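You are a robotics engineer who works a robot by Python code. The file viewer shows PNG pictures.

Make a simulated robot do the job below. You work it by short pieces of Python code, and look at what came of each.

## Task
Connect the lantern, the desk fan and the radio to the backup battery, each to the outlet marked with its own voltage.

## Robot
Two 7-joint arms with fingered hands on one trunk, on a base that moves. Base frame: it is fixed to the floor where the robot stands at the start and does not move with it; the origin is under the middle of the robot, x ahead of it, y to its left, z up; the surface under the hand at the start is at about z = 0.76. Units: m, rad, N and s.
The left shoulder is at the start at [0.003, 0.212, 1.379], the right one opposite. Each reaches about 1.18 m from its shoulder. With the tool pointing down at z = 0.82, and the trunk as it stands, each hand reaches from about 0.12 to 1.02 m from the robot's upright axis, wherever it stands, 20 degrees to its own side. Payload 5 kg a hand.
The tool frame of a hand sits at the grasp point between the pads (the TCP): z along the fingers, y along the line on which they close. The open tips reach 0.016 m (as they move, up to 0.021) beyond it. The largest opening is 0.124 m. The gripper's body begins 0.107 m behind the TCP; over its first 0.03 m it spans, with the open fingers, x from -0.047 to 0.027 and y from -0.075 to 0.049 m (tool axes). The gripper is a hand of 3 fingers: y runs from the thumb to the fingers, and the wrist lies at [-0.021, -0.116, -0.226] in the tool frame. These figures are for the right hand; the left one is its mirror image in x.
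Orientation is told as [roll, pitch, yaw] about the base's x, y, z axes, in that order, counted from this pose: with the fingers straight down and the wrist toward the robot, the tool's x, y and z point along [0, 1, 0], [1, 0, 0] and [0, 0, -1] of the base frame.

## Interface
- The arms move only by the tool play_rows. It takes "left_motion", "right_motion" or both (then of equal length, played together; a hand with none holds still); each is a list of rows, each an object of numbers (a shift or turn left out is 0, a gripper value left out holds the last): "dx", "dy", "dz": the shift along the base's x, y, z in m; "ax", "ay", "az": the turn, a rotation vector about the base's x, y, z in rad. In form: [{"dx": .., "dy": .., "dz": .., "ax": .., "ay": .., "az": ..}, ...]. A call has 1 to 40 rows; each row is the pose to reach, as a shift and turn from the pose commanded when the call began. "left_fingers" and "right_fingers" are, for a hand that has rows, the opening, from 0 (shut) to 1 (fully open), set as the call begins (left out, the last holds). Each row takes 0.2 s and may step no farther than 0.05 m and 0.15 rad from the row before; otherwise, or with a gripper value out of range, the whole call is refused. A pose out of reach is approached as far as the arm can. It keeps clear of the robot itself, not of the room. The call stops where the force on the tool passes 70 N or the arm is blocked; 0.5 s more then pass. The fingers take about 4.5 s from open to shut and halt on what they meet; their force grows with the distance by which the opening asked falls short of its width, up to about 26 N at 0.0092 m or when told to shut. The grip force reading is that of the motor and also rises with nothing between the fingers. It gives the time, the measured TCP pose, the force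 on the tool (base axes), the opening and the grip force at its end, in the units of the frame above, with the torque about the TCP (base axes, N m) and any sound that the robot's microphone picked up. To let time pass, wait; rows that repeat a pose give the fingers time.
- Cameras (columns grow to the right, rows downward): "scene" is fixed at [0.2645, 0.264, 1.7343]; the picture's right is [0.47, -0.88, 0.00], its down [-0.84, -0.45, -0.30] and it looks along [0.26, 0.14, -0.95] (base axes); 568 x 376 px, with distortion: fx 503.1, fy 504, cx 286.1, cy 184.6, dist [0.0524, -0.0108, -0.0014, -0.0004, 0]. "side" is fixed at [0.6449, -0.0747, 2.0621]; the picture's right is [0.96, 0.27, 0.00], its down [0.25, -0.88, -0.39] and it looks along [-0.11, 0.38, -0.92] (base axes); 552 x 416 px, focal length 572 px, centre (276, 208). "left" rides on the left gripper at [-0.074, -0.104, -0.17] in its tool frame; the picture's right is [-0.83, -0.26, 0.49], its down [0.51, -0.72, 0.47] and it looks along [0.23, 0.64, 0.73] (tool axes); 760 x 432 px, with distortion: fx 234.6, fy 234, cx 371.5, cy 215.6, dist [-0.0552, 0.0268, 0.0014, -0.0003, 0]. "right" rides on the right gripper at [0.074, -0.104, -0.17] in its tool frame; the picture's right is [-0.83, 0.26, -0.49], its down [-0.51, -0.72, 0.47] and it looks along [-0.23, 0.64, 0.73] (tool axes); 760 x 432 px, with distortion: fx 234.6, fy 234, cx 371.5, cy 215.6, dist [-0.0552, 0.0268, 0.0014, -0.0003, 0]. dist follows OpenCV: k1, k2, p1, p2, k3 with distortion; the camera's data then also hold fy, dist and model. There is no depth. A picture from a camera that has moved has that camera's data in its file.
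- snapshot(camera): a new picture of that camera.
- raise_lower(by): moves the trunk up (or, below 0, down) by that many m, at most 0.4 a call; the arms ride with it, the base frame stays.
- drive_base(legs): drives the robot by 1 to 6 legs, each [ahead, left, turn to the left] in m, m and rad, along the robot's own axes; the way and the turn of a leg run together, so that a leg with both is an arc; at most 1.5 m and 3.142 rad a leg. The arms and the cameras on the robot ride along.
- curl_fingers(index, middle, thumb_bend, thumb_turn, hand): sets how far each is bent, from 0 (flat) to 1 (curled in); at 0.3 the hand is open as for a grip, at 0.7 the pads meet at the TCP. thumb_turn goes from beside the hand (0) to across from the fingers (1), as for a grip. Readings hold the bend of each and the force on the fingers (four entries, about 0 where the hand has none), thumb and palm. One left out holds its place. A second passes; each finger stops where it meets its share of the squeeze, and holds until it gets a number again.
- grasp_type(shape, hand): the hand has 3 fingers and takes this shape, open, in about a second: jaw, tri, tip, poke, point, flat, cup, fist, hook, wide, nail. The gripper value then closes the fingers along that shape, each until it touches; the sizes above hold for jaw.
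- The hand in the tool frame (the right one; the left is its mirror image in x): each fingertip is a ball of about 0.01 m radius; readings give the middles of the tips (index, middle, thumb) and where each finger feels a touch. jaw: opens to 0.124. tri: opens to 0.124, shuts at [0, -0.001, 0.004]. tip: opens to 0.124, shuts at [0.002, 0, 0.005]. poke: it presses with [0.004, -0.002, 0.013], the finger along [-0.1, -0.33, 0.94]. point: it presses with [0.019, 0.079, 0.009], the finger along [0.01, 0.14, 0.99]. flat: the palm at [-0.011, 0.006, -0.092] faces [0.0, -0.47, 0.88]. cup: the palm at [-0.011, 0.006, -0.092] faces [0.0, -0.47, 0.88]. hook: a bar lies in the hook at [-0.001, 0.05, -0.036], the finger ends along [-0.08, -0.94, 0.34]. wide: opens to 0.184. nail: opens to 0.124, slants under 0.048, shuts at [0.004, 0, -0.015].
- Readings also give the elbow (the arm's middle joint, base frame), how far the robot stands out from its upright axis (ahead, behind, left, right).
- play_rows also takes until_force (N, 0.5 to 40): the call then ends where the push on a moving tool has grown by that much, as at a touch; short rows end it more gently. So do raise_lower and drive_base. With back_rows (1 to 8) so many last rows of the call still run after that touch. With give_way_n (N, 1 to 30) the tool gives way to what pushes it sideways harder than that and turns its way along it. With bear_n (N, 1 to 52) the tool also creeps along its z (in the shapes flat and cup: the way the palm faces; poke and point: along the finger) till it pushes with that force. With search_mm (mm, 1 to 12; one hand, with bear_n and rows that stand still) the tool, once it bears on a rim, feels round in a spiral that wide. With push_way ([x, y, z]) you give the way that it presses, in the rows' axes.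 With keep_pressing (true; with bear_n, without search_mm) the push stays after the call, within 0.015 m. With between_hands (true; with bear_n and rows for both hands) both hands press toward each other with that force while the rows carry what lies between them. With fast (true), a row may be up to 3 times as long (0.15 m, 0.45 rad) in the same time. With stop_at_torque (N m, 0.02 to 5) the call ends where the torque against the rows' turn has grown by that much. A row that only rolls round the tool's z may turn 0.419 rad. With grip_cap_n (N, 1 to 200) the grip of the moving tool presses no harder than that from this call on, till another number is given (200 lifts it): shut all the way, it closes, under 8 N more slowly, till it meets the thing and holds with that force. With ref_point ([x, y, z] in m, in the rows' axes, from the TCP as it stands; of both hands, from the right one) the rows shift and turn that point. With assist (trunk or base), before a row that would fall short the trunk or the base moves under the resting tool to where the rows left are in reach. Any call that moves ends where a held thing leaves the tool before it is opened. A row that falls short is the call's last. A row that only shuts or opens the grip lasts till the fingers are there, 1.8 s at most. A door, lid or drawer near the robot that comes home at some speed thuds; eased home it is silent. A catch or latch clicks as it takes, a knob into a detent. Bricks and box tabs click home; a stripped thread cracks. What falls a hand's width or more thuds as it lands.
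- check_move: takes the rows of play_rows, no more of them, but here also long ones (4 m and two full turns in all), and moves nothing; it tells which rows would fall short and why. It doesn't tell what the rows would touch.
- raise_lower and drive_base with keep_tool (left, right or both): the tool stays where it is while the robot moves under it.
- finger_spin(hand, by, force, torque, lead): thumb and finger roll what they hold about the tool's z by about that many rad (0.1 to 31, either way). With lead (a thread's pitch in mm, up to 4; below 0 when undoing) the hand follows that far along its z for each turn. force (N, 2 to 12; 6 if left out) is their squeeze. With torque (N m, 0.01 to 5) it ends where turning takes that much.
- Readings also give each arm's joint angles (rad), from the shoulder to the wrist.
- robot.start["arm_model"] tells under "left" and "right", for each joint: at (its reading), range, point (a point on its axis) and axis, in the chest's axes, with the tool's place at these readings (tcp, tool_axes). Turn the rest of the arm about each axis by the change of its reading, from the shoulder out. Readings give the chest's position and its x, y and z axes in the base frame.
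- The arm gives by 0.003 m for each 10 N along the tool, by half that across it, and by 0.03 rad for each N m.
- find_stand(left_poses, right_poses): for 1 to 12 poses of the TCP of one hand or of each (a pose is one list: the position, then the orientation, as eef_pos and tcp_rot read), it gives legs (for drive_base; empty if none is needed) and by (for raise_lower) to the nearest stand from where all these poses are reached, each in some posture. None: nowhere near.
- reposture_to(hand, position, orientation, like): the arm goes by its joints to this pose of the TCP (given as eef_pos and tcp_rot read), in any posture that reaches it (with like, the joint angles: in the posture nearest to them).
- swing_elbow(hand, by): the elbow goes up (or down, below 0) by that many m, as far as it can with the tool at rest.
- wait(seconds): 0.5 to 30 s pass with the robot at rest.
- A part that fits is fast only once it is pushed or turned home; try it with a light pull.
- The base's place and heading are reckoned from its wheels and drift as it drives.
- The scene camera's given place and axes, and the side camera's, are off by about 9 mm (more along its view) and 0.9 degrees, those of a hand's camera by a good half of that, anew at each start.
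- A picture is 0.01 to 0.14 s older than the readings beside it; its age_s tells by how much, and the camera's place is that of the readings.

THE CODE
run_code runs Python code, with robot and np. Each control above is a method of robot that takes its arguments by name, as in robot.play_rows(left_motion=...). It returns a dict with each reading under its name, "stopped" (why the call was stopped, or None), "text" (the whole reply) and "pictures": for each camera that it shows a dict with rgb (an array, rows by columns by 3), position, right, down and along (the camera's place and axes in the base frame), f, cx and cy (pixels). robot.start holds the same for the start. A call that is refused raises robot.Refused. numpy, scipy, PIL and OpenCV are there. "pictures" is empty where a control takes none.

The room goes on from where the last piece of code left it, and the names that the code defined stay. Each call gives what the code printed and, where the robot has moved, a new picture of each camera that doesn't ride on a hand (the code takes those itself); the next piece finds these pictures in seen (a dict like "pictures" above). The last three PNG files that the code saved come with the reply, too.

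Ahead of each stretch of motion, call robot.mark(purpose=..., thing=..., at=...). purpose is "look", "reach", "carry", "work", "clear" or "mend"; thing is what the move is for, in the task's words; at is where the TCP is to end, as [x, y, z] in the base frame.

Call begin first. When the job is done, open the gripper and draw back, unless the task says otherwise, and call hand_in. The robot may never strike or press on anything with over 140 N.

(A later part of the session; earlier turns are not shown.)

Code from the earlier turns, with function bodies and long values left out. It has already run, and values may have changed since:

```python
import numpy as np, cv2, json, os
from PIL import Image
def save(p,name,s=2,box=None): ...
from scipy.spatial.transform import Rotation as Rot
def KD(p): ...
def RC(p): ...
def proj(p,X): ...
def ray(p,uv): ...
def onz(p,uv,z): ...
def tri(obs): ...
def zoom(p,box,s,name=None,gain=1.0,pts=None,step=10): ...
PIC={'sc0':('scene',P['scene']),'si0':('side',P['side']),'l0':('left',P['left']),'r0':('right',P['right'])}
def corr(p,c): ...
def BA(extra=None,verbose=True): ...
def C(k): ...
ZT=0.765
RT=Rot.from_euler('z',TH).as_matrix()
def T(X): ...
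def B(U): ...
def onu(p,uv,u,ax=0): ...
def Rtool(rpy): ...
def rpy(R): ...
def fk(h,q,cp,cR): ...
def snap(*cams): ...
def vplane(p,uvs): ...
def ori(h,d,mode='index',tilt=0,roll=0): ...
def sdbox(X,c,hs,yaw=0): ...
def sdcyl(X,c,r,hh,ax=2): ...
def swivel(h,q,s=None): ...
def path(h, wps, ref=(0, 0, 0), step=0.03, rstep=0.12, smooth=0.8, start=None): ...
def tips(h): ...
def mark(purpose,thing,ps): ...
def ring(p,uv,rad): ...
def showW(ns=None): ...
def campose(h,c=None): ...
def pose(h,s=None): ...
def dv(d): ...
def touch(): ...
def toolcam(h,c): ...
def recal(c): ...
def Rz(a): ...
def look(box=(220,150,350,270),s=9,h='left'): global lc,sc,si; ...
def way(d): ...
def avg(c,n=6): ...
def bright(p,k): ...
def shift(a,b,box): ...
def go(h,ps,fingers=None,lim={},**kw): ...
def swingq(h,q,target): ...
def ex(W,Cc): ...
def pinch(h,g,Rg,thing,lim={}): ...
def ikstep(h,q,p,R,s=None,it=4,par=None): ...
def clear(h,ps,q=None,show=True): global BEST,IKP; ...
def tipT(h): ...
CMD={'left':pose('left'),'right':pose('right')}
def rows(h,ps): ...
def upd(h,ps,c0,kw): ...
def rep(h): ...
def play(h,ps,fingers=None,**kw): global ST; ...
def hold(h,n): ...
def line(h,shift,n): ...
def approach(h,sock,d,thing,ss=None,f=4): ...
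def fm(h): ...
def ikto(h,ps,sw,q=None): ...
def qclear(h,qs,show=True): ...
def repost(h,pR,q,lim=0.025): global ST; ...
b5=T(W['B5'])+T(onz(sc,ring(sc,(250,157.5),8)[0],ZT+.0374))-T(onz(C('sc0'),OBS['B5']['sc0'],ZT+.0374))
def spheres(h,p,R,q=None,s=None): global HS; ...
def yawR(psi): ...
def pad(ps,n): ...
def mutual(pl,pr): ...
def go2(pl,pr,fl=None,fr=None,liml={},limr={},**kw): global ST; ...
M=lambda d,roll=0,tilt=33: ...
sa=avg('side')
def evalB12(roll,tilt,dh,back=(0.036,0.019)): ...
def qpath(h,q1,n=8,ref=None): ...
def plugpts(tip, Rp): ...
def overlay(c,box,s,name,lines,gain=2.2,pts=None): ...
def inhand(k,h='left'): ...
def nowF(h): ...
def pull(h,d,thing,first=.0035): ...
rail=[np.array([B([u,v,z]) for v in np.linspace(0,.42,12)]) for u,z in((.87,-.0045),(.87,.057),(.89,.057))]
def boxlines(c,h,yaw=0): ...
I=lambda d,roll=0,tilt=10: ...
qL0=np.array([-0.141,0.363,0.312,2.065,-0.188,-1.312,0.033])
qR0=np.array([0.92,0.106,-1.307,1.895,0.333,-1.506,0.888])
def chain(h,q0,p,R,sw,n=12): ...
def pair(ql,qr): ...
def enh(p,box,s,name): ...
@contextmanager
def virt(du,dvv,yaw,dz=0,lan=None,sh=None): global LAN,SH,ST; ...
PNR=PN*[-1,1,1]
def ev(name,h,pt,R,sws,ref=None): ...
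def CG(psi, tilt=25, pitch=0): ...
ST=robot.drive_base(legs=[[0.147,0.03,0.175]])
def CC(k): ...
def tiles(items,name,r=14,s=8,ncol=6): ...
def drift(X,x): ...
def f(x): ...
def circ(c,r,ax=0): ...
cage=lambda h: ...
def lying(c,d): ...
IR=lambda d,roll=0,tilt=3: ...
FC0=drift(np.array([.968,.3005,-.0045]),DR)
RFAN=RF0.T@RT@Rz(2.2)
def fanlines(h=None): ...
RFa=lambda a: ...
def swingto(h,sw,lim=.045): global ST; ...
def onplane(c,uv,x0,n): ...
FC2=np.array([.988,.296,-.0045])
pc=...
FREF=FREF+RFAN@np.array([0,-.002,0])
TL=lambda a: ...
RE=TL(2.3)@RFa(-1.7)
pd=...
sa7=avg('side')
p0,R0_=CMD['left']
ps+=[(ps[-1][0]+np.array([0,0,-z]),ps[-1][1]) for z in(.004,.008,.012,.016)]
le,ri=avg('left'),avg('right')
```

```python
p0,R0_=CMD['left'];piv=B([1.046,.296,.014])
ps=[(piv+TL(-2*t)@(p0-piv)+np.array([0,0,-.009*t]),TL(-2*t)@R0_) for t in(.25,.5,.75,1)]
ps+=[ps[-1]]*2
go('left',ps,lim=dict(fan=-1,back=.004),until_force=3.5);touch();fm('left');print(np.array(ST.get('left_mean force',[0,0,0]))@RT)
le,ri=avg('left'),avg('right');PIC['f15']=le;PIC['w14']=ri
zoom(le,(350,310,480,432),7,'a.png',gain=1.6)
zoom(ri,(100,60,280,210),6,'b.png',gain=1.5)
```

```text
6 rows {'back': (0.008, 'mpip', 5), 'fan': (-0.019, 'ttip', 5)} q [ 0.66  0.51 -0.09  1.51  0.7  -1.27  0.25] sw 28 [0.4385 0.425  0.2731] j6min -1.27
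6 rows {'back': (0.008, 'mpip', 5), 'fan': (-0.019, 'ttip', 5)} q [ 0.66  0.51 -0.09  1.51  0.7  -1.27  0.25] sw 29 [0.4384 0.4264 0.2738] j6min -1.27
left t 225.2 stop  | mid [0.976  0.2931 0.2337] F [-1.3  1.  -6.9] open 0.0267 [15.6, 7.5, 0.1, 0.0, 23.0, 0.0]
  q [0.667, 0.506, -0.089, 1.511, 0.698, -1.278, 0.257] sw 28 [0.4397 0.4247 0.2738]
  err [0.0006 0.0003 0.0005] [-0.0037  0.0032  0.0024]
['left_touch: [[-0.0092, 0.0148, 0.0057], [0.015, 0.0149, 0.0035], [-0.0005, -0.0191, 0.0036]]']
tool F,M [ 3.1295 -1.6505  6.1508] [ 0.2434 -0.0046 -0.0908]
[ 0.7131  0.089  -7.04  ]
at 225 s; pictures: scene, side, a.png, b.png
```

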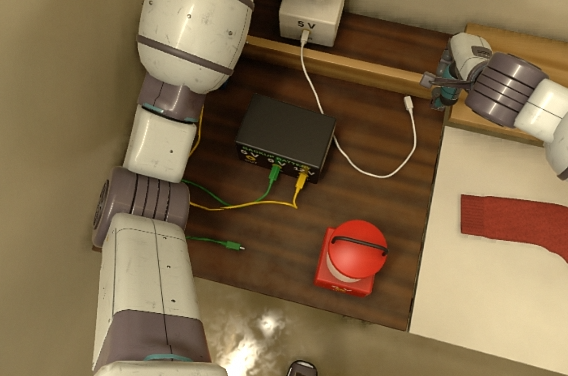

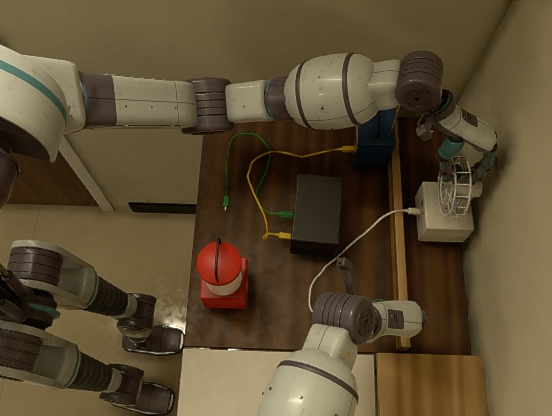

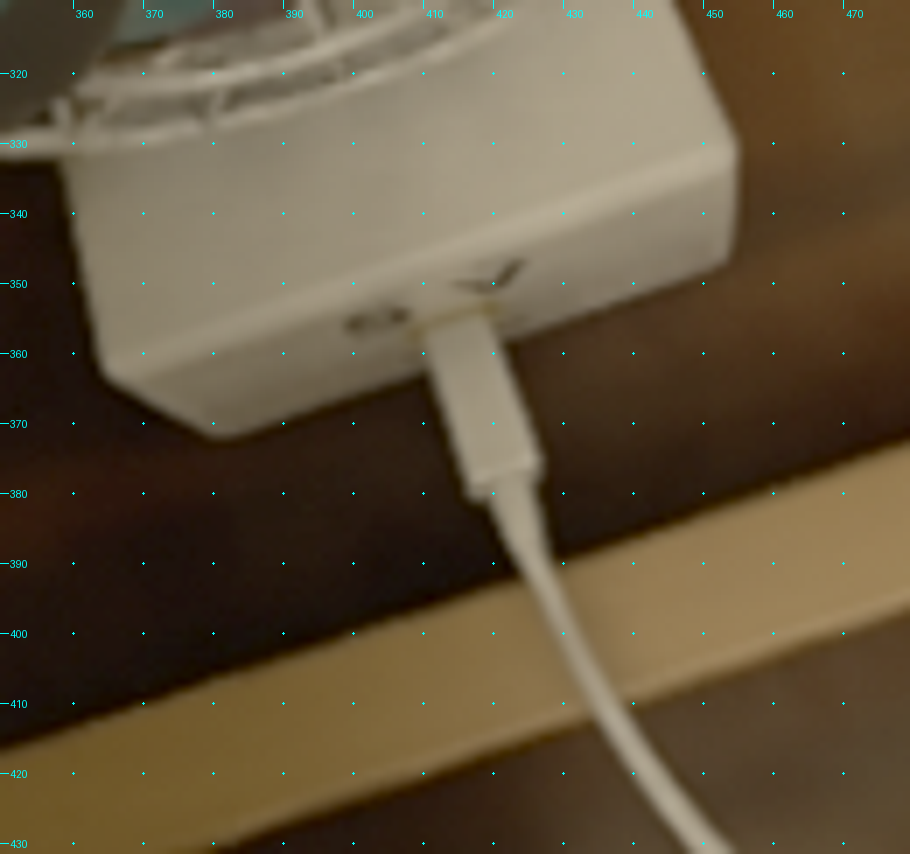

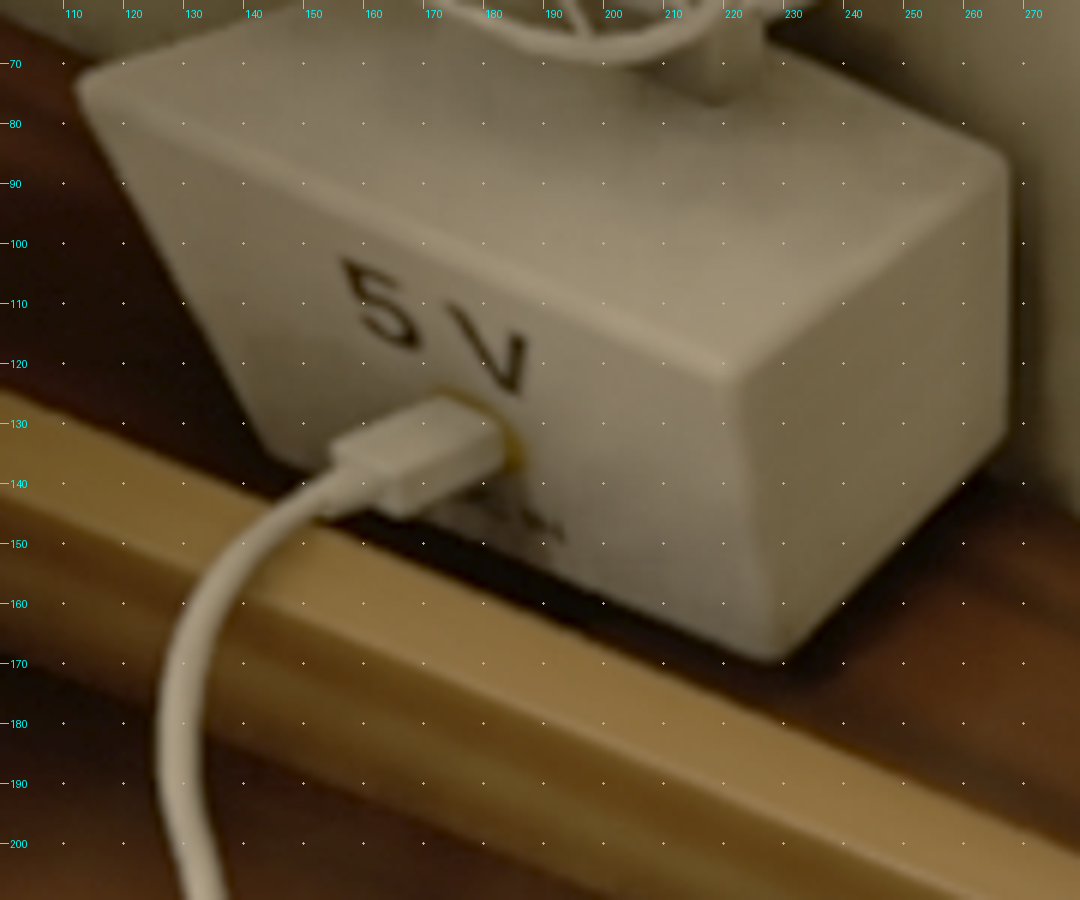

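```python
for n,a,b in(('front top',(414.5,355),(178.3,128)),('rear top',(421.7,377.5),(159.5,137)),('relief end',(425,387.5),(152,142.5)),('cable',(430,398),(143,151)),('cable2',(436.5,408),(135.5,161)),('foot FR',(454,347),(228,170)),('foot FL',(381,372.5),(145,135.5)),('top FR',(455,331.5),(221,122.5))):
    X,res=tri([(le,a),(ri,b)]);print(n,T(X),round(res[0],4))
ims=[np.array(zoom(PIC[k],(125,105,195,175),7,None,gain=1.7)) for k in('w12','w13','w14')]
Image.fromarray(np.hstack(ims)).save('a.png')
```

```text
front top [0.9348 0.2938 0.0538] 0.0002
rear top [0.9077 0.2939 0.0575] 0.0001
relief end [0.897  0.2939 0.0568] 0.0001
cable [0.8847 0.2929 0.0541] 0.0013
cable2 [0.8728 0.2902 0.0508] 0.0028
foot FR [0.9357 0.2354 0.0121] 0.0005
foot FL [0.9354 0.3509 0.0094] 0.0004
top FR [0.9374 0.2361 0.0914] 0.0
at 225 s; pictures: a.png
```

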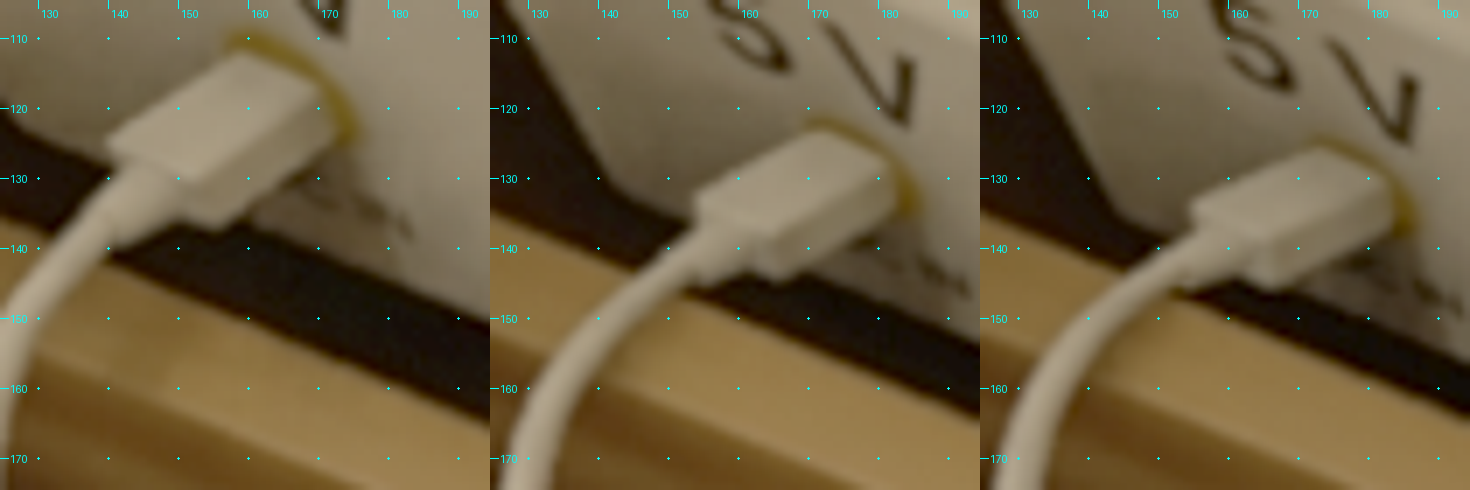

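```python
zoom(PIC['f1'],(455,345,565,432),11,'a.png',gain=1.6)
zoom(PIC['y10'],(350,180,560,400),5,'b.png',gain=2.4)
zoom(PIC['w12'],(90,100,380,432),3,'c.png',gain=1.6)
```

```text
at 225 s; pictures: a.png, b.png, c.png
```

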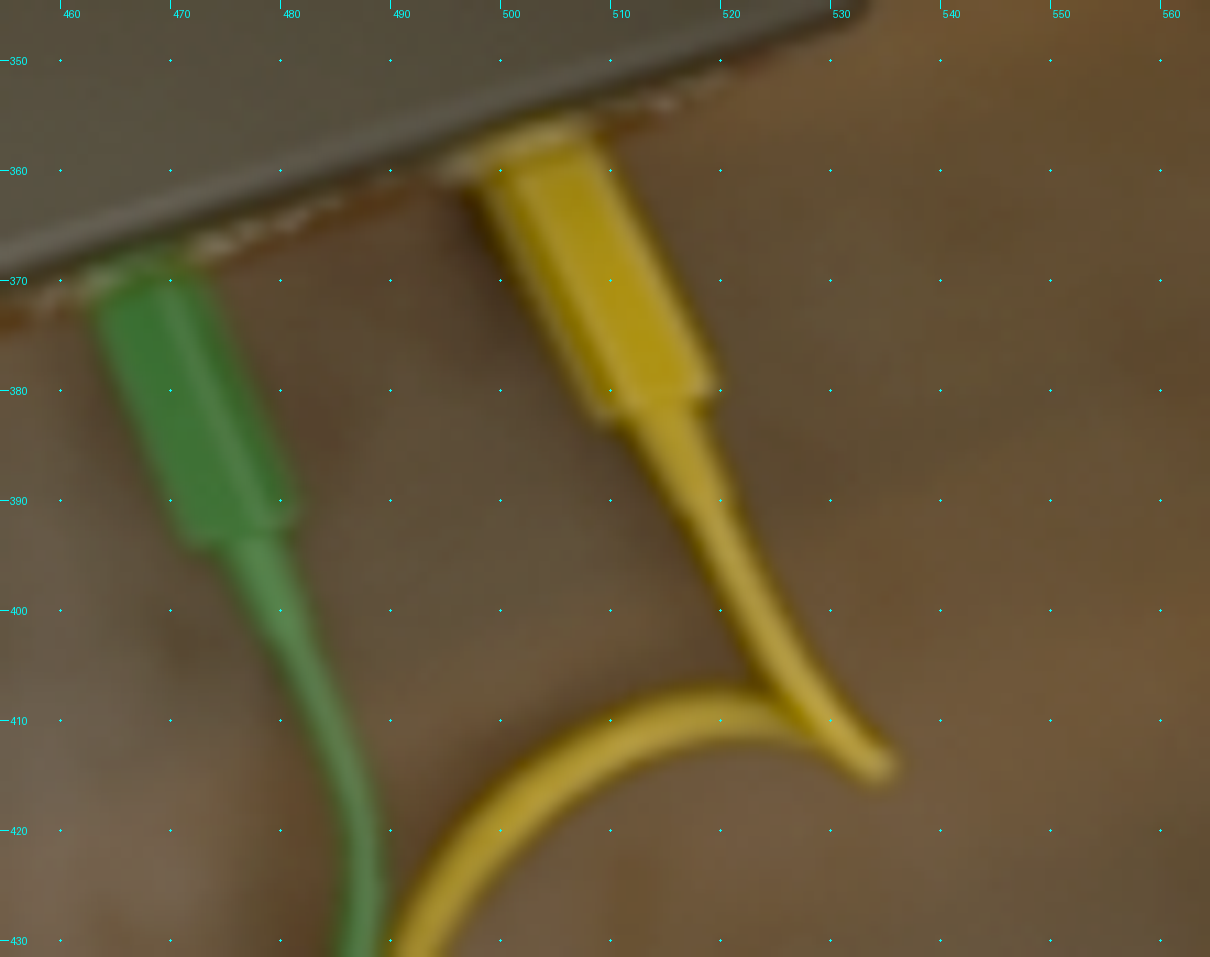

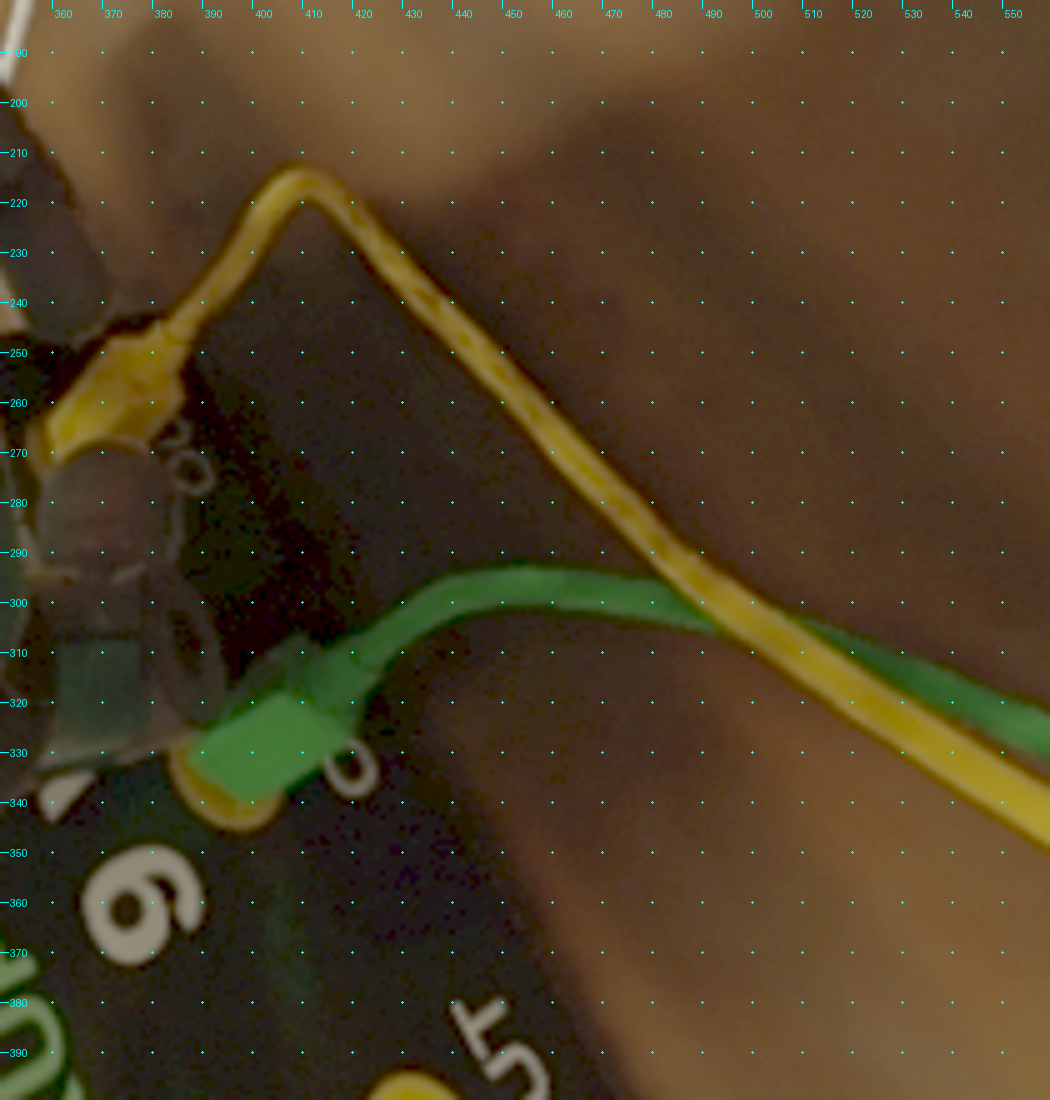

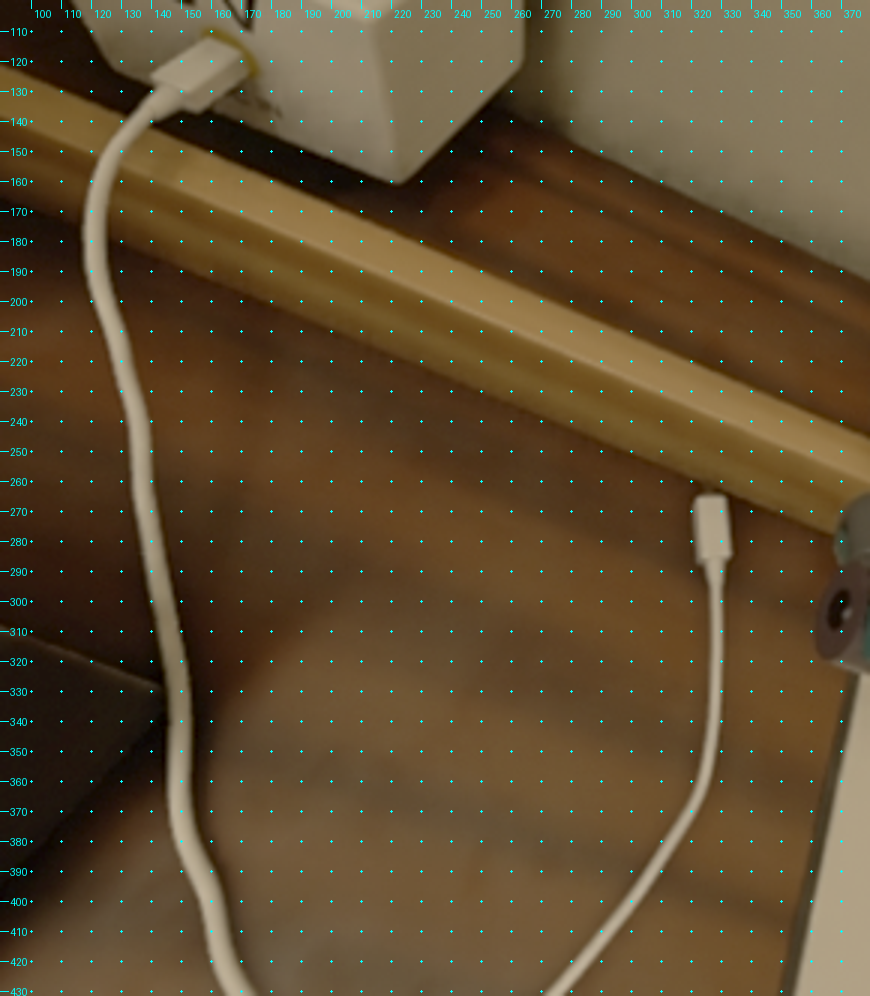

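```python
ps=path('left',[(FC2+[.002,0,.04],TL(2.5)@RFa(-1.7)),(FC2+[-.012,-.003,.078],TL(.5)@RFa(-2))],ref=FREF,start=CMD['left'],step=.012,smooth=.5)
mark('mend','desk fan',ps);go('left',ps,lim=dict(fan=-1,back=.004));fm('left')
le,ri=avg('left'),avg('right');PIC['f16']=le;PIC['w15']=ri
overlay(le,(350,310,480,432),7,'a.png',fanlines(),gain=1.6)
overlay(ri,(60,0,400,432),3,'b.png',fanlines(),gain=1.5)
```

```text
8 rows {'back': (0.009, 'mpip', 0), 'fan': (-0.018, 'ttip', 0)} q [ 0.74  0.53 -0.09  1.57  0.73 -1.44  0.31] sw 28 [0.4603 0.4346 0.2977] j6min -1.44
8 rows {'back': (0.009, 'mpip', 0), 'fan': (-0.018, 'ttip', 0)} q [ 0.74  0.55 -0.11  1.57  0.74 -1.43  0.32] sw 29 [0.4596 0.4389 0.3001] j6min -1.43
left t 227.2 stop  | mid [0.9598 0.2887 0.3006] F [ 0.2 -0.  -9.4] open 0.0262 [13.7, 7.1, 0.0, 0.1, 20.6, 0.0]
  q [0.742, 0.534, -0.098, 1.573, 0.728, -1.442, 0.319] sw 28 [0.4619 0.4342 0.2984]
  err [-0.0003 -0.0011 -0.0011] [-0.0013  0.007   0.0011]
tool F,M [2.8641 0.1769 8.9535] [0.0361 0.0388 0.0093]
at 227 s; pictures: scene, side, a.png, b.png
```

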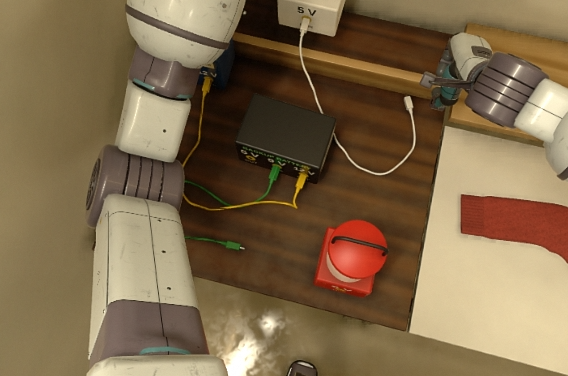

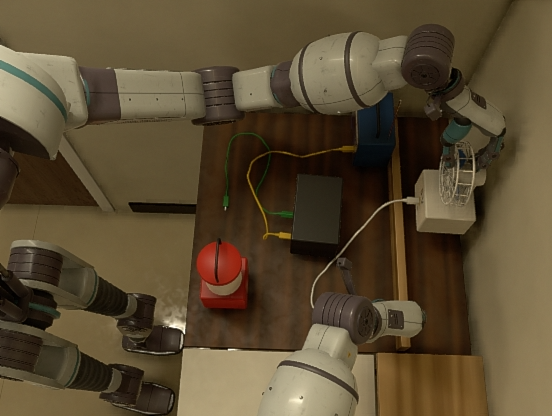

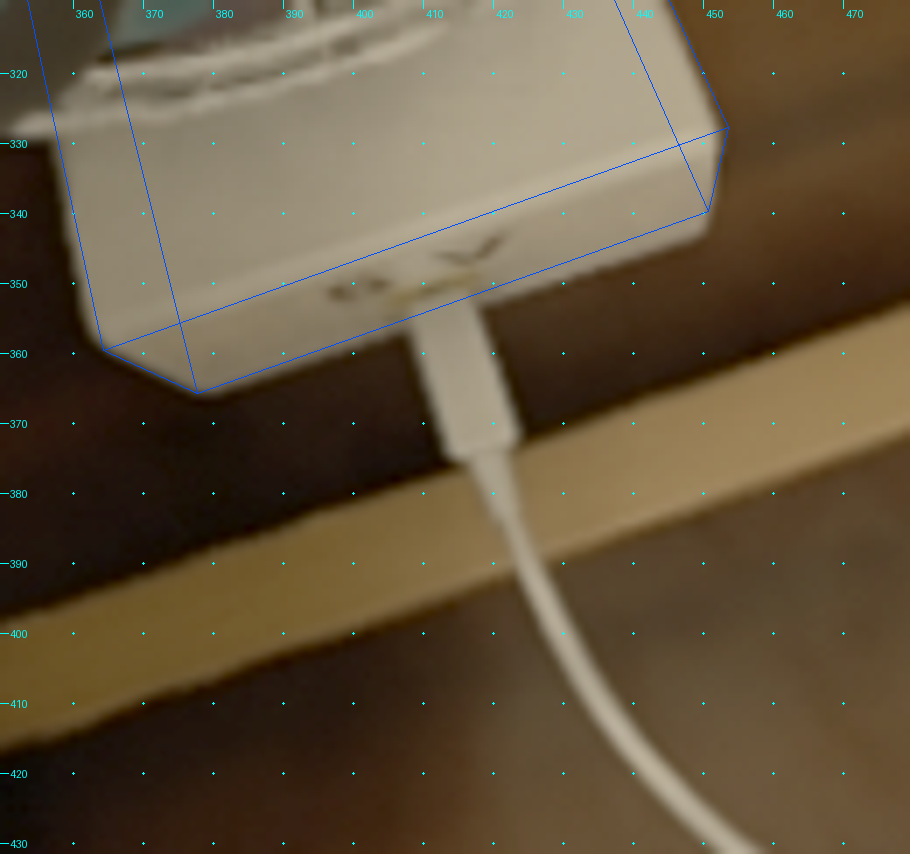

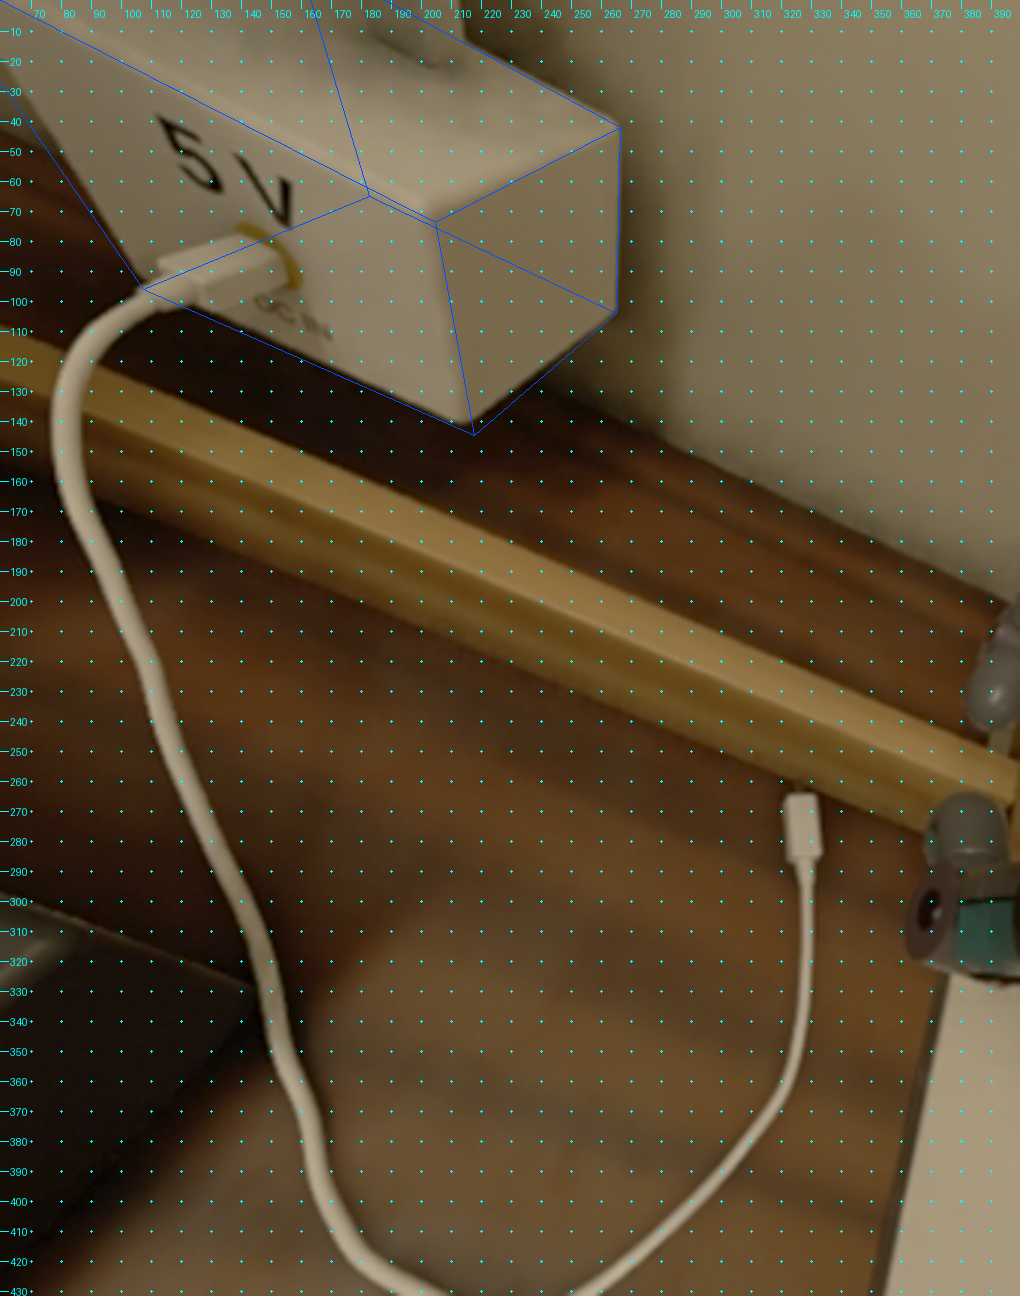

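```python
a=T(onz(ri,(326.5,264.5),ZT+.0075));b=T(onz(ri,(327.3,285),ZT+.0075));w2=(a+b)/2*[1,1,0]+[0,0,.0015];dW2=np.degrees(np.arctan2(*(a-b)[[1,0]]));print(w2,dW2,np.linalg.norm(a-b))
ql_now=np.array(ST['left_joint angles']);qr_now=np.array(ST['right_joint angles'])
for a_,tl_ in((-72,0),(-72,3),(-76,3),(-90,3)):
    R=TL(tl_)@RFa(a_-2.2);p=B([.969,.26,-.0045])-R@FREF
    for sw in(10,25):
        q=chain('left',ql_now,p,R,sw);bb=qclear('left',[q],False);X=np.array([T(x) for x in fanlines((p,R))[0]+fanlines((p,R))[1]])
        print(a_,tl_,sw,q.round(2),{k:v[:2] for k,v in bb.items() if v[0]<.09 and k not in('fan','other')},X[:,0].min().round(3),X[:,0].max().round(3))
N,X,r=spheres('left',p,R,q);print([(n,x.round(3),k) for n,x,k in zip(N,X,r) if n in('wrist','ring','cam','elbow')])
MR_=lambda d,roll=0,tilt=42:ori('right',d,'middle',tilt=tilt,roll=roll)
ev('R W2 mid','right',w2+[0,0,.004]-.006*dv(dW2),MR_(dW2),(50,70))
QB={}
for roll in(-12,-30):
    ev('R B5 mid %d'%roll,'right',b5-.02*dv(-4)+[0,0,.004],MR_(-4,roll),(50,70,90,110))
    QB[roll]=chain('right',qR0,B(b5-.03*dv(-4)+[0,0,.004])-MR_(-4,roll)@PNR,MR_(-4,roll),95)
for psi,tl_ in((0,20),(-30,10),(-60,0),(0,35),(30,30)):
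    R=CG(psi,tl_)
    for sw in(15,30):
        q=chain('left',qL0,B([.715,.33,.11]),R,sw);bb=qclear('left',[q],False)
        print('L hold',psi,tl_,sw,q.round(2),bb['wall'][:2],bb['radio'][:2],pair(q,QB[-12]),pair(q,QB[-30]))
```

```text
[0.8497 0.0505 0.0015] 22.53282007362015 0.027377159547396324
-72 0 10 [ 1.11  0.32  0.    0.73  0.89 -1.85 -1.14] {'back': (-0.031, 'wrist'), 'radio': (0.06, 'fore0.3')} 0.895 1.043
-72 0 25 [ 1.12  0.41 -0.25  0.73  1.15 -1.77 -1.09] {'back': (-0.031, 'wrist'), 'radio': (0.057, 'fore0.3')} 0.895 1.043
-72 3 10 [ 1.03  0.32  0.02  0.88  0.91 -1.86 -1.12] {'back': (-0.008, 'wrist'), 'radio': (0.054, 'fore0.3')} 0.891 1.043
-72 3 25 [ 1.04  0.43 -0.22  0.88  1.16 -1.76 -1.06] {'back': (-0.008, 'wrist'), 'radio': (0.051, 'fore0.3')} 0.891 1.043
-76 3 10 [ 1.06  0.32  0.02  0.83  0.9  -1.89 -1.19] {'back': (-0.019, 'wrist'), 'radio': (0.058, 'fore0.3')} 0.893 1.04
-76 3 25 [ 1.07  0.42 -0.24  0.83  1.16 -1.79 -1.13] {'back': (-0.019, 'wrist'), 'radio': (0.054, 'fore0.3')} 0.893 1.04
-90 3 10 [ 1.18  0.29 -0.04  0.61  0.83 -1.96 -1.45] {'back': (-0.052, 'wrist'), 'radio': (0.08, 'fore0.3')} 0.905 1.029
-90 3 25 [ 1.2   0.37 -0.29  0.61  1.1  -1.89 -1.41] {'back': (-0.052, 'wrist'), 'radio': (0.076, 'fore0.3')} 0.905 1.029
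[('ring', array([1.024, 0.346, 0.387]), np.float64(0.04)), ('cam', array([0.932, 0.385, 0.422]), np.float64(0.021)), ('wrist', array([1.039, 0.386, 0.438]), np.float64(0.06)), ('elbow', array([0.598, 0.344, 0.43 ]), np.float64(0.075))]
R W2 mid 50 [ 0.76  0.33 -1.    1.29 -1.74  0.74  1.24] e0.000 {'rail': (0.002, 'tip')}
R W2 mid 70 [ 0.96  0.41 -1.35  1.29 -1.48  0.53  1.25] e0.000 {'rail': (0.002, 'tip')}
R B5 mid -12 50 [ 0.76  0.1  -1.58  1.64 -0.23 -0.74  0.22] e0.000 {'bat': (0.007, 'mpip'), 'lan': (-0.058, 'fore0.7'), 'plug9': (-0.012, 'tip')}
R B5 mid -12 70 [ 1.    0.07 -1.84  1.64 -0.27 -0.81  0.57] e0.000 {'bat': (0.007, 'mpip'), 'lan': (-0.053, 'fore0.8'), 'plug9': (-0.012, 'tip')}
R B5 mid -12 90 [ 1.22 -0.03 -2.09  1.64 -0.27 -0.88  0.91] e0.000 {'bat': (0.007, 'mpip'), 'lan': (-0.042, 'fore0.8'), 'plug9': (-0.012, 'tip')}
R B5 mid -12 110 [ 1.42 -0.18 -2.33  1.64 -0.24 -0.94  1.24] e0.000 {'bat': (0.007, 'mpip'), 'lan': (-0.03, 'fore0.8'), 'plug9': (-0.012, 'tip')}
R B5 mid -30 50 [ 0.71  0.16 -1.58  1.6  -0.75 -0.5   0.79] e0.000 {'bat': (0.007, 'mpip'), 'lan': (-0.085, 'fore0.8'), 'plug9': (-0.009, 'tip')}
R B5 mid -30 70 [ 0.94  0.13 -1.86  1.6  -0.79 -0.68  1.11] e0.000 {'bat': (0.007, 'mpip'), 'lan': (-0.085, 'fore0.8'), 'plug9': (-0.009, 'tip')}
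R B5 mid -30 90 [ 1.16  0.02 -2.14  1.6  -0.75 -0.87  1.39] e0.000 {'bat': (0.007, 'mpip'), 'lan': (-0.075, 'fore0.8'), 'plug9': (-0.009, 'tip')}
R B5 mid -30 110 [ 1.35 -0.13 -2.38  1.6  -0.65 -1.03  1.63] e0.000 {'bat': (0.007, 'mpip'), 'lan': (-0.067, 'fore0.8'), 'plug9': (-0.009, 'tip')}
L hold 0 20 15 [ 0.08  0.23  0.39  1.99  0.66 -1.42 -0.01] (0.113, 'wrist') (0.065, 'mpip') (0.048, 'ttip', 'mpip') (0.041, 'ttip', 'mpip')
L hold 0 20 30 [ 0.01  0.42  0.26  1.99  0.74 -1.28  0.16] (0.09, 'fore0.2') (0.065, 'mpip') (0.048, 'ttip', 'mpip') (0.041, 'ttip', 'mpip')
L hold -30 10 15 [ 0.18  0.27  0.37  1.9   0.79 -1.6  -0.52] (0.1, 'wrist') (0.1, 'mpip') (0.045, 'ttip', 'mpip') (0.043, 'ttip', 'mpip')
L hold -30 10 30 [ 0.12  0.46  0.23  1.9   0.91 -1.45 -0.38] (0.078, 'fore0.2') (0.1, 'mpip') (0.045, 'ttip', 'mpip') (0.043, 'ttip', 'mpip')
L hold -60 0 15 [ 0.24  0.3   0.33  1.84  0.88 -1.74 -1.02] (0.099, 'wrist') (0.098, 'tip') (0.044, 'fore0.3', 'palm') (0.06, 'ttip', 'mpip')
L hold -60 0 30 [ 0.19  0.49  0.19  1.84  1.04 -1.57 -0.9 ] (0.072, 'fore0.2') (0.098, 'tip') (0.059, 'ttip', 'mpip') (0.06, 'ttip', 'mpip')
L hold 0 35 15 [ 0.09  0.23  0.48  1.89  0.92 -1.41 -0.02] (0.063, 'wrist') (0.054, 'mpip') (0.045, 'tip', 'mpip') (0.039, 'tip', 'mpip')
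L hold 0 35 30 [ 0.    0.41  0.34  1.89  1.02 -1.24  0.1 ] (0.063, 'wrist') (0.054, 'mpip') (0.045, 'tip', 'mpip') (0.039, 'tip', 'mpip')
L hold 30 30 15 [-0.04  0.16  0.36  2.1   0.4  -1.21  0.54] (0.154, 'wrist') (0.053, 'mpip') (0.054, 'tip', 'mdip') (0.047, 'tip', 'mpip')
L hold 30 30 30 [-0.11  0.37  0.24  2.1   0.43 -1.11  0.78] (0.12, 'fore0.2') (0.053, 'mpip') (0.054, 'tip', 'mdip') (0.047, 'tip', 'mpip')
at 227 s; pictures: none, as the robot has not moved
```

```python
pts=[(350.3,275.6),(340,279),(325,282.5),(310,285),(297,286.5),(285,288),(275,291.5),(266,297.5),(261,305),(259.8,313),(261.5,322),(266,332),(274,339),(283,342.5),(291,343.3),(300,341.5),(312,336),(328,330.5),(340,324.5),(352,320.5),(363.3,318)]
X=np.array([T(onz(sa,uv,ZT-.002)) for uv in pts]);print(np.linalg.norm(np.diff(X,axis=0),axis=1).sum())
zoom(sa,(250,262,385,352),8,'a.png',pts=pts)
for tilt in(36,42):
  for roll in(12,25,38):
    ev('R B5 mid t%d r%d'%(tilt,roll),'right',b5-.02*dv(-4)+[0,0,.004],MR_(-4,roll,tilt),(70,95,115))
    q=chain('right',qR0,B(b5-.036*dv(-4)+[0,0,.004])-MR_(-4,roll,tilt)@PNR,MR_(-4,roll,tilt),100)
    print('   ',[(psi,tl_,pair(chain('left',qL0,B([.725,.335,.11]),CG(psi,tl_),30),q)) for psi,tl_ in((0,25),(-30,15))])
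```

```text
0.5365006937524022
R B5 mid t36 r12 70 [ 1.08 -0.08 -1.8   1.56  0.29 -1.07  0.12] e0.000 {'bat': (0.009, 'mpip'), 'lan': (-0.019, 'fore0.3'), 'plug9': (0.004, 'tip')}
R B5 mid t36 r12 95 [ 1.34 -0.18 -2.08  1.56  0.4  -0.97  0.46] e0.000 {'bat': (0.009, 'mpip'), 'lan': (0.022, 'fore0.7'), 'plug9': (0.004, 'tip')}
R B5 mid t36 r12 115 [ 1.54 -0.32 -2.29  1.56  0.47 -0.86  0.75] e0.000 {'bat': (0.009, 'mpip'), 'lan': (0.044, 'fore0.7'), 'plug9': (0.004, 'tip')}
    [(0, 25, (0.052, 'fore0.5', 'wrist')), (-30, 15, (0.051, 'fore0.3', 'wrist'))]
R B5 mid t36 r25 70 [ 1.08 -0.18 -1.79  1.45  0.42 -1.25 -0.03] e0.000 {'bat': (0.009, 'mdip'), 'lan': (-0.012, 'fore0.3'), 'plug9': (0.014, 'tip')}
R B5 mid t36 r25 95 [ 1.34 -0.27 -2.06  1.45  0.63 -1.11  0.24] e0.000 {'bat': (0.009, 'mdip'), 'lan': (0.035, 'fore0.5'), 'plug9': (0.014, 'tip')}
R B5 mid t36 r25 115 [ 1.54 -0.4  -2.27  1.45  0.77 -0.95  0.46] e0.000 {'bat': (0.009, 'mdip'), 'plug9': (0.014, 'tip')}
    [(0, 25, (0.006, 'fore0.5', 'wrist')), (-30, 15, (0.004, 'fore0.3', 'wrist'))]
R B5 mid t36 r38 70 [ 1.08 -0.29 -1.79  1.31  0.5  -1.41 -0.18] e0.000 {'bat': (0.009, 'mdip'), 'lan': (-0.009, 'fore0.3'), 'plug9': (0.024, 'tip')}
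R B5 mid t36 r38 95 [ 1.33 -0.38 -2.07  1.31  0.79 -1.25  0.05] e0.000 {'bat': (0.009, 'mdip'), 'lan': (0.045, 'fore0.3'), 'plug9': (0.024, 'tip')}
R B5 mid t36 r38 115 [ 1.51 -0.49 -2.27  1.31  1.   -1.08  0.2 ] e0.000 {'bat': (0.009, 'mdip'), 'plug9': (0.024, 'tip')}
    [(0, 25, (-0.04, 'fore0.5', 'wrist')), (-30, 15, (-0.044, 'fore0.3', 'wrist'))]
R B5 mid t42 r12 70 [ 1.06 -0.08 -1.83  1.57  0.17 -1.1   0.14] e0.000 {'bat': (0.012, 'mpip'), 'lan': (-0.035, 'fore0.3'), 'plug9': (0.004, 'tip')}
R B5 mid t42 r12 95 [ 1.33 -0.19 -2.1   1.57  0.29 -1.03  0.48] e0.000 {'bat': (0.012, 'mpip'), 'lan': (0.006, 'fore0.5'), 'plug9': (0.004, 'tip')}
R B5 mid t42 r12 115 [ 1.53 -0.34 -2.31  1.57  0.37 -0.94  0.78] e0.000 {'bat': (0.012, 'mpip'), 'lan': (0.03, 'fore0.7'), 'plug9': (0.004, 'tip')}
    [(0, 25, (0.048, 'fore0.3', 'wrist')), (-30, 15, (0.052, 'fore0.3', 'wrist'))]
R B5 mid t42 r25 70 [ 1.07 -0.18 -1.83  1.48  0.31 -1.26 -0.03] e0.000 {'bat': (0.013, 'mdip'), 'lan': (-0.026, 'fore0.3'), 'plug9': (0.014, 'tip')}
R B5 mid t42 r25 95 [ 1.34 -0.28 -2.09  1.48  0.51 -1.14  0.26] e0.000 {'bat': (0.013, 'mdip'), 'lan': (0.021, 'fore0.5'), 'plug9': (0.014, 'tip')}
R B5 mid t42 r25 115 [ 1.52 -0.41 -2.29  1.48  0.65 -1.01  0.48] e0.000 {'bat': (0.013, 'mdip'), 'lan': (0.053, 'fore0.5'), 'plug9': (0.014, 'tip')}
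    [(0, 25, (0.006, 'fore0.5', 'wrist')), (-30, 15, (0.006, 'fore0.3', 'wrist'))]
R B5 mid t42 r38 70 [ 1.07 -0.28 -1.83  1.35  0.41 -1.41 -0.18] e0.000 {'bat': (0.013, 'mdip'), 'lan': (-0.022, 'fore0.3'), 'plug9': (0.023, 'tip')}
R B5 mid t42 r38 95 [ 1.32 -0.37 -2.09  1.35  0.68 -1.27  0.06] e0.000 {'bat': (0.013, 'mdip'), 'lan': (0.031, 'fore0.3'), 'plug9': (0.023, 'tip')}
R B5 mid t42 r38 115 [ 1.51 -0.5  -2.29  1.35  0.89 -1.1   0.23] e0.000 {'bat': (0.013, 'mdip'), 'plug9': (0.023, 'tip')}
    [(0, 25, (-0.04, 'fore0.5', 'wrist')), (-30, 15, (-0.041, 'fore0.3', 'wrist'))]
at 227 s; pictures: a.png
```

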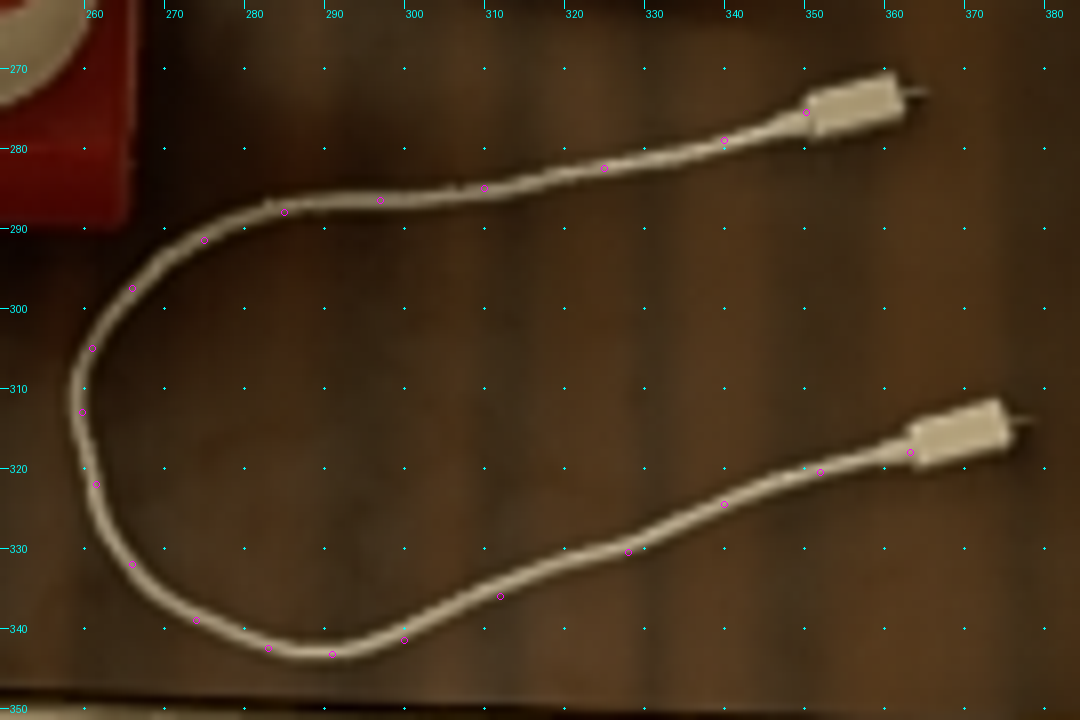

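```python
def unflip(q):
    q=np.array(q,float)
    if q[5]>0:
        q[5]*=-1;q[4]+=np.pi;q[6]+=np.pi
    q[[4,6]]=(q[[4,6]]+np.pi)%(2*np.pi)-np.pi;return q
def solve(h,p,R,sw,q0=None):
    q=chain(h,np.array(ST[h+'_joint angles']) if q0 is None else q0,p,R,sw)
    return swingq(h,ikstep(h,unflip(q),p,R,it=8,par=[1,0,0]),sw)
MR_=lambda d,roll=0,tilt=38:ori('right',d,'middle',tilt=tilt,roll=roll)
RW2=MR_(15);g=w2*[1,1,0]-.006*dv(dW2)
tgt=(B(g+[-.015,0,.06])-RW2@PNR,RW2)
for sw in(50,65,80):
    q1=solve('right',*tgt,sw);qpath('right',q1,6,PNR)
for pt,d,roll,sw in(((.69,.0,.30),5,14,90),((.62,.17,.27),0,14,105),((.59,.335,.13),-4,14,112)):
    R=MR_(d,roll);q=solve('right',B(pt)-R@PNR,R,sw);print(pt);qclear('right',[q])
```

```text
0.00 [0.8316 0.0214 0.1379] z [ 0.    0.13 -0.99] sw 80
0.20 [0.8086 0.0343 0.1144] z [-0.07 -0.02 -1.  ] sw 74
0.40 [0.7969 0.0421 0.0969] z [-0.   -0.1  -0.99] sw 68
0.60 [0.7978 0.0471 0.0823] z [ 0.17 -0.09 -0.98] sw 62
0.80 [0.8097 0.05   0.0698] z [ 0.38  0.01 -0.93] sw 56
1.00 [0.8292 0.0482 0.06  ] z [ 0.59  0.16 -0.79] sw 50
{'table': (0.05, 'itip', 14), 'rail': (0.023, 'tip', 14)} [ 0.76  0.38 -0.99  1.48  1.16 -0.79 -1.48] sw 50 [ 0.4149 -0.3767  0.2606]
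0.00 [0.8316 0.0214 0.1379] z [ 0.    0.13 -0.99] sw 80
0.20 [0.8065 0.0275 0.1088] z [-0.07 -0.02 -1.  ] sw 77
0.40 [0.7933 0.032  0.0883] z [-0.01 -0.1  -0.99] sw 74
0.60 [0.7937 0.0374 0.0735] z [ 0.16 -0.09 -0.98] sw 71
0.80 [0.8066 0.0438 0.0638] z [ 0.38  0.01 -0.93] sw 68
1.00 [0.8292 0.0482 0.06  ] z [ 0.59  0.16 -0.79] sw 66
{'table': (0.05, 'itip', 14), 'rail': (0.023, 'tip', 14)} [ 0.93  0.45 -1.26  1.48  1.27 -0.61 -1.38] sw 66 [ 0.4542 -0.4098  0.3152]
0.00 [0.8316 0.0214 0.1379] z [ 0.    0.13 -0.99] sw 80
0.20 [0.8039 0.0262 0.1054] z [-0.08 -0.02 -1.  ] sw 80
0.40 [0.789  0.03   0.0834] z [-0.01 -0.1  -0.99] sw 80
0.60 [0.789  0.0356 0.0687] z [ 0.16 -0.08 -0.98] sw 80
0.80 [0.8032 0.0428 0.0607] z [ 0.37  0.02 -0.93] sw 80
1.00 [0.8292 0.0482 0.06  ] z [ 0.59  0.16 -0.79] sw 80
{'table': (0.05, 'itip', 14), 'rail': (0.023, 'tip', 14)} [ 1.11  0.48 -1.54  1.48  1.38 -0.44 -1.3 ] sw 80 [ 0.493  -0.4241  0.3747]
(0.69, 0.0, 0.3)
{} [ 1.54  0.68 -1.68  2.21  0.84 -0.94 -0.3 ] sw 90 [ 0.5053 -0.5095  0.5529]
(0.62, 0.17, 0.27)
{} [ 1.75  0.19 -1.96  2.15  0.64 -1.06  0.36] sw 105 [ 0.6091 -0.3006  0.6289]
(0.59, 0.335, 0.13)
{'bat': (0.052, 'itip', 0), 'other': (0.023, 'wrist', 0)} [ 1.64 -0.29 -2.16  1.73  0.57 -1.03  0.66] sw 112 [ 0.5996 -0.078   0.5709]
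at 227 s; pictures: none, as the robot has not moved
```

```python
tgt=(B(g+[-.008,0,.036])-RW2@PNR,RW2);q1=solve('right',*tgt,62);qpath('right',q1,6,PNR)
mark('reach','white lead\'s free plug',[tgt]);repost('right',tgt,q1,lim=.012)
ri=avg('right');PIC['w16']=ri;overlay(ri,(325,205,425,305),10,'b.png',lying(w2,dW2),gain=1.8,pts=[proj(ri,B(g+[0,0,.0075]))])
```

```text
0.00 [0.8316 0.0214 0.1379] z [ 0.    0.13 -0.99] sw 80
0.20 [0.8081 0.0285 0.1054] z [-0.08 -0.02 -1.  ] sw 76
0.40 [0.7965 0.0339 0.0811] z [-0.01 -0.11 -0.99] sw 72
0.60 [0.7984 0.0397 0.0617] z [ 0.15 -0.09 -0.98] sw 69
0.80 [0.8127 0.0456 0.0465] z [ 0.37  0.02 -0.93] sw 65
1.00 [0.8362 0.0482 0.036 ] z [ 0.59  0.16 -0.79] sw 62
{'table': (0.026, 'itip', 14), 'rail': (0.015, 'tip', 14)} [ 0.88  0.41 -1.2   1.42  1.28 -0.63 -1.48] sw 62 [ 0.4454 -0.393   0.2956]
{'table': (0.026, 'itip', 11), 'rail': (0.015, 'tip', 11)} [ 0.88  0.41 -1.2   1.42  1.28 -0.63 -1.48] sw 62 [ 0.4454 -0.393   0.2956]
right t 232.5 stop  | mid [0.8363 0.0481 0.0379] F [ 0.5 -0.6 -0.1] open 0.0243 [0.0, 0.0, 0.1, 0.0, 0.1, 0.1]
  q [0.869, 0.41, -1.183, 1.415, 1.276, -0.642, -1.478] sw 61 [ 0.4432 -0.3911  0.2932]
  err [ 0.0007 -0.0007  0.0011] [-0.0034  0.0029 -0.0027]
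at 232 s; pictures: scene, side, b.png
```

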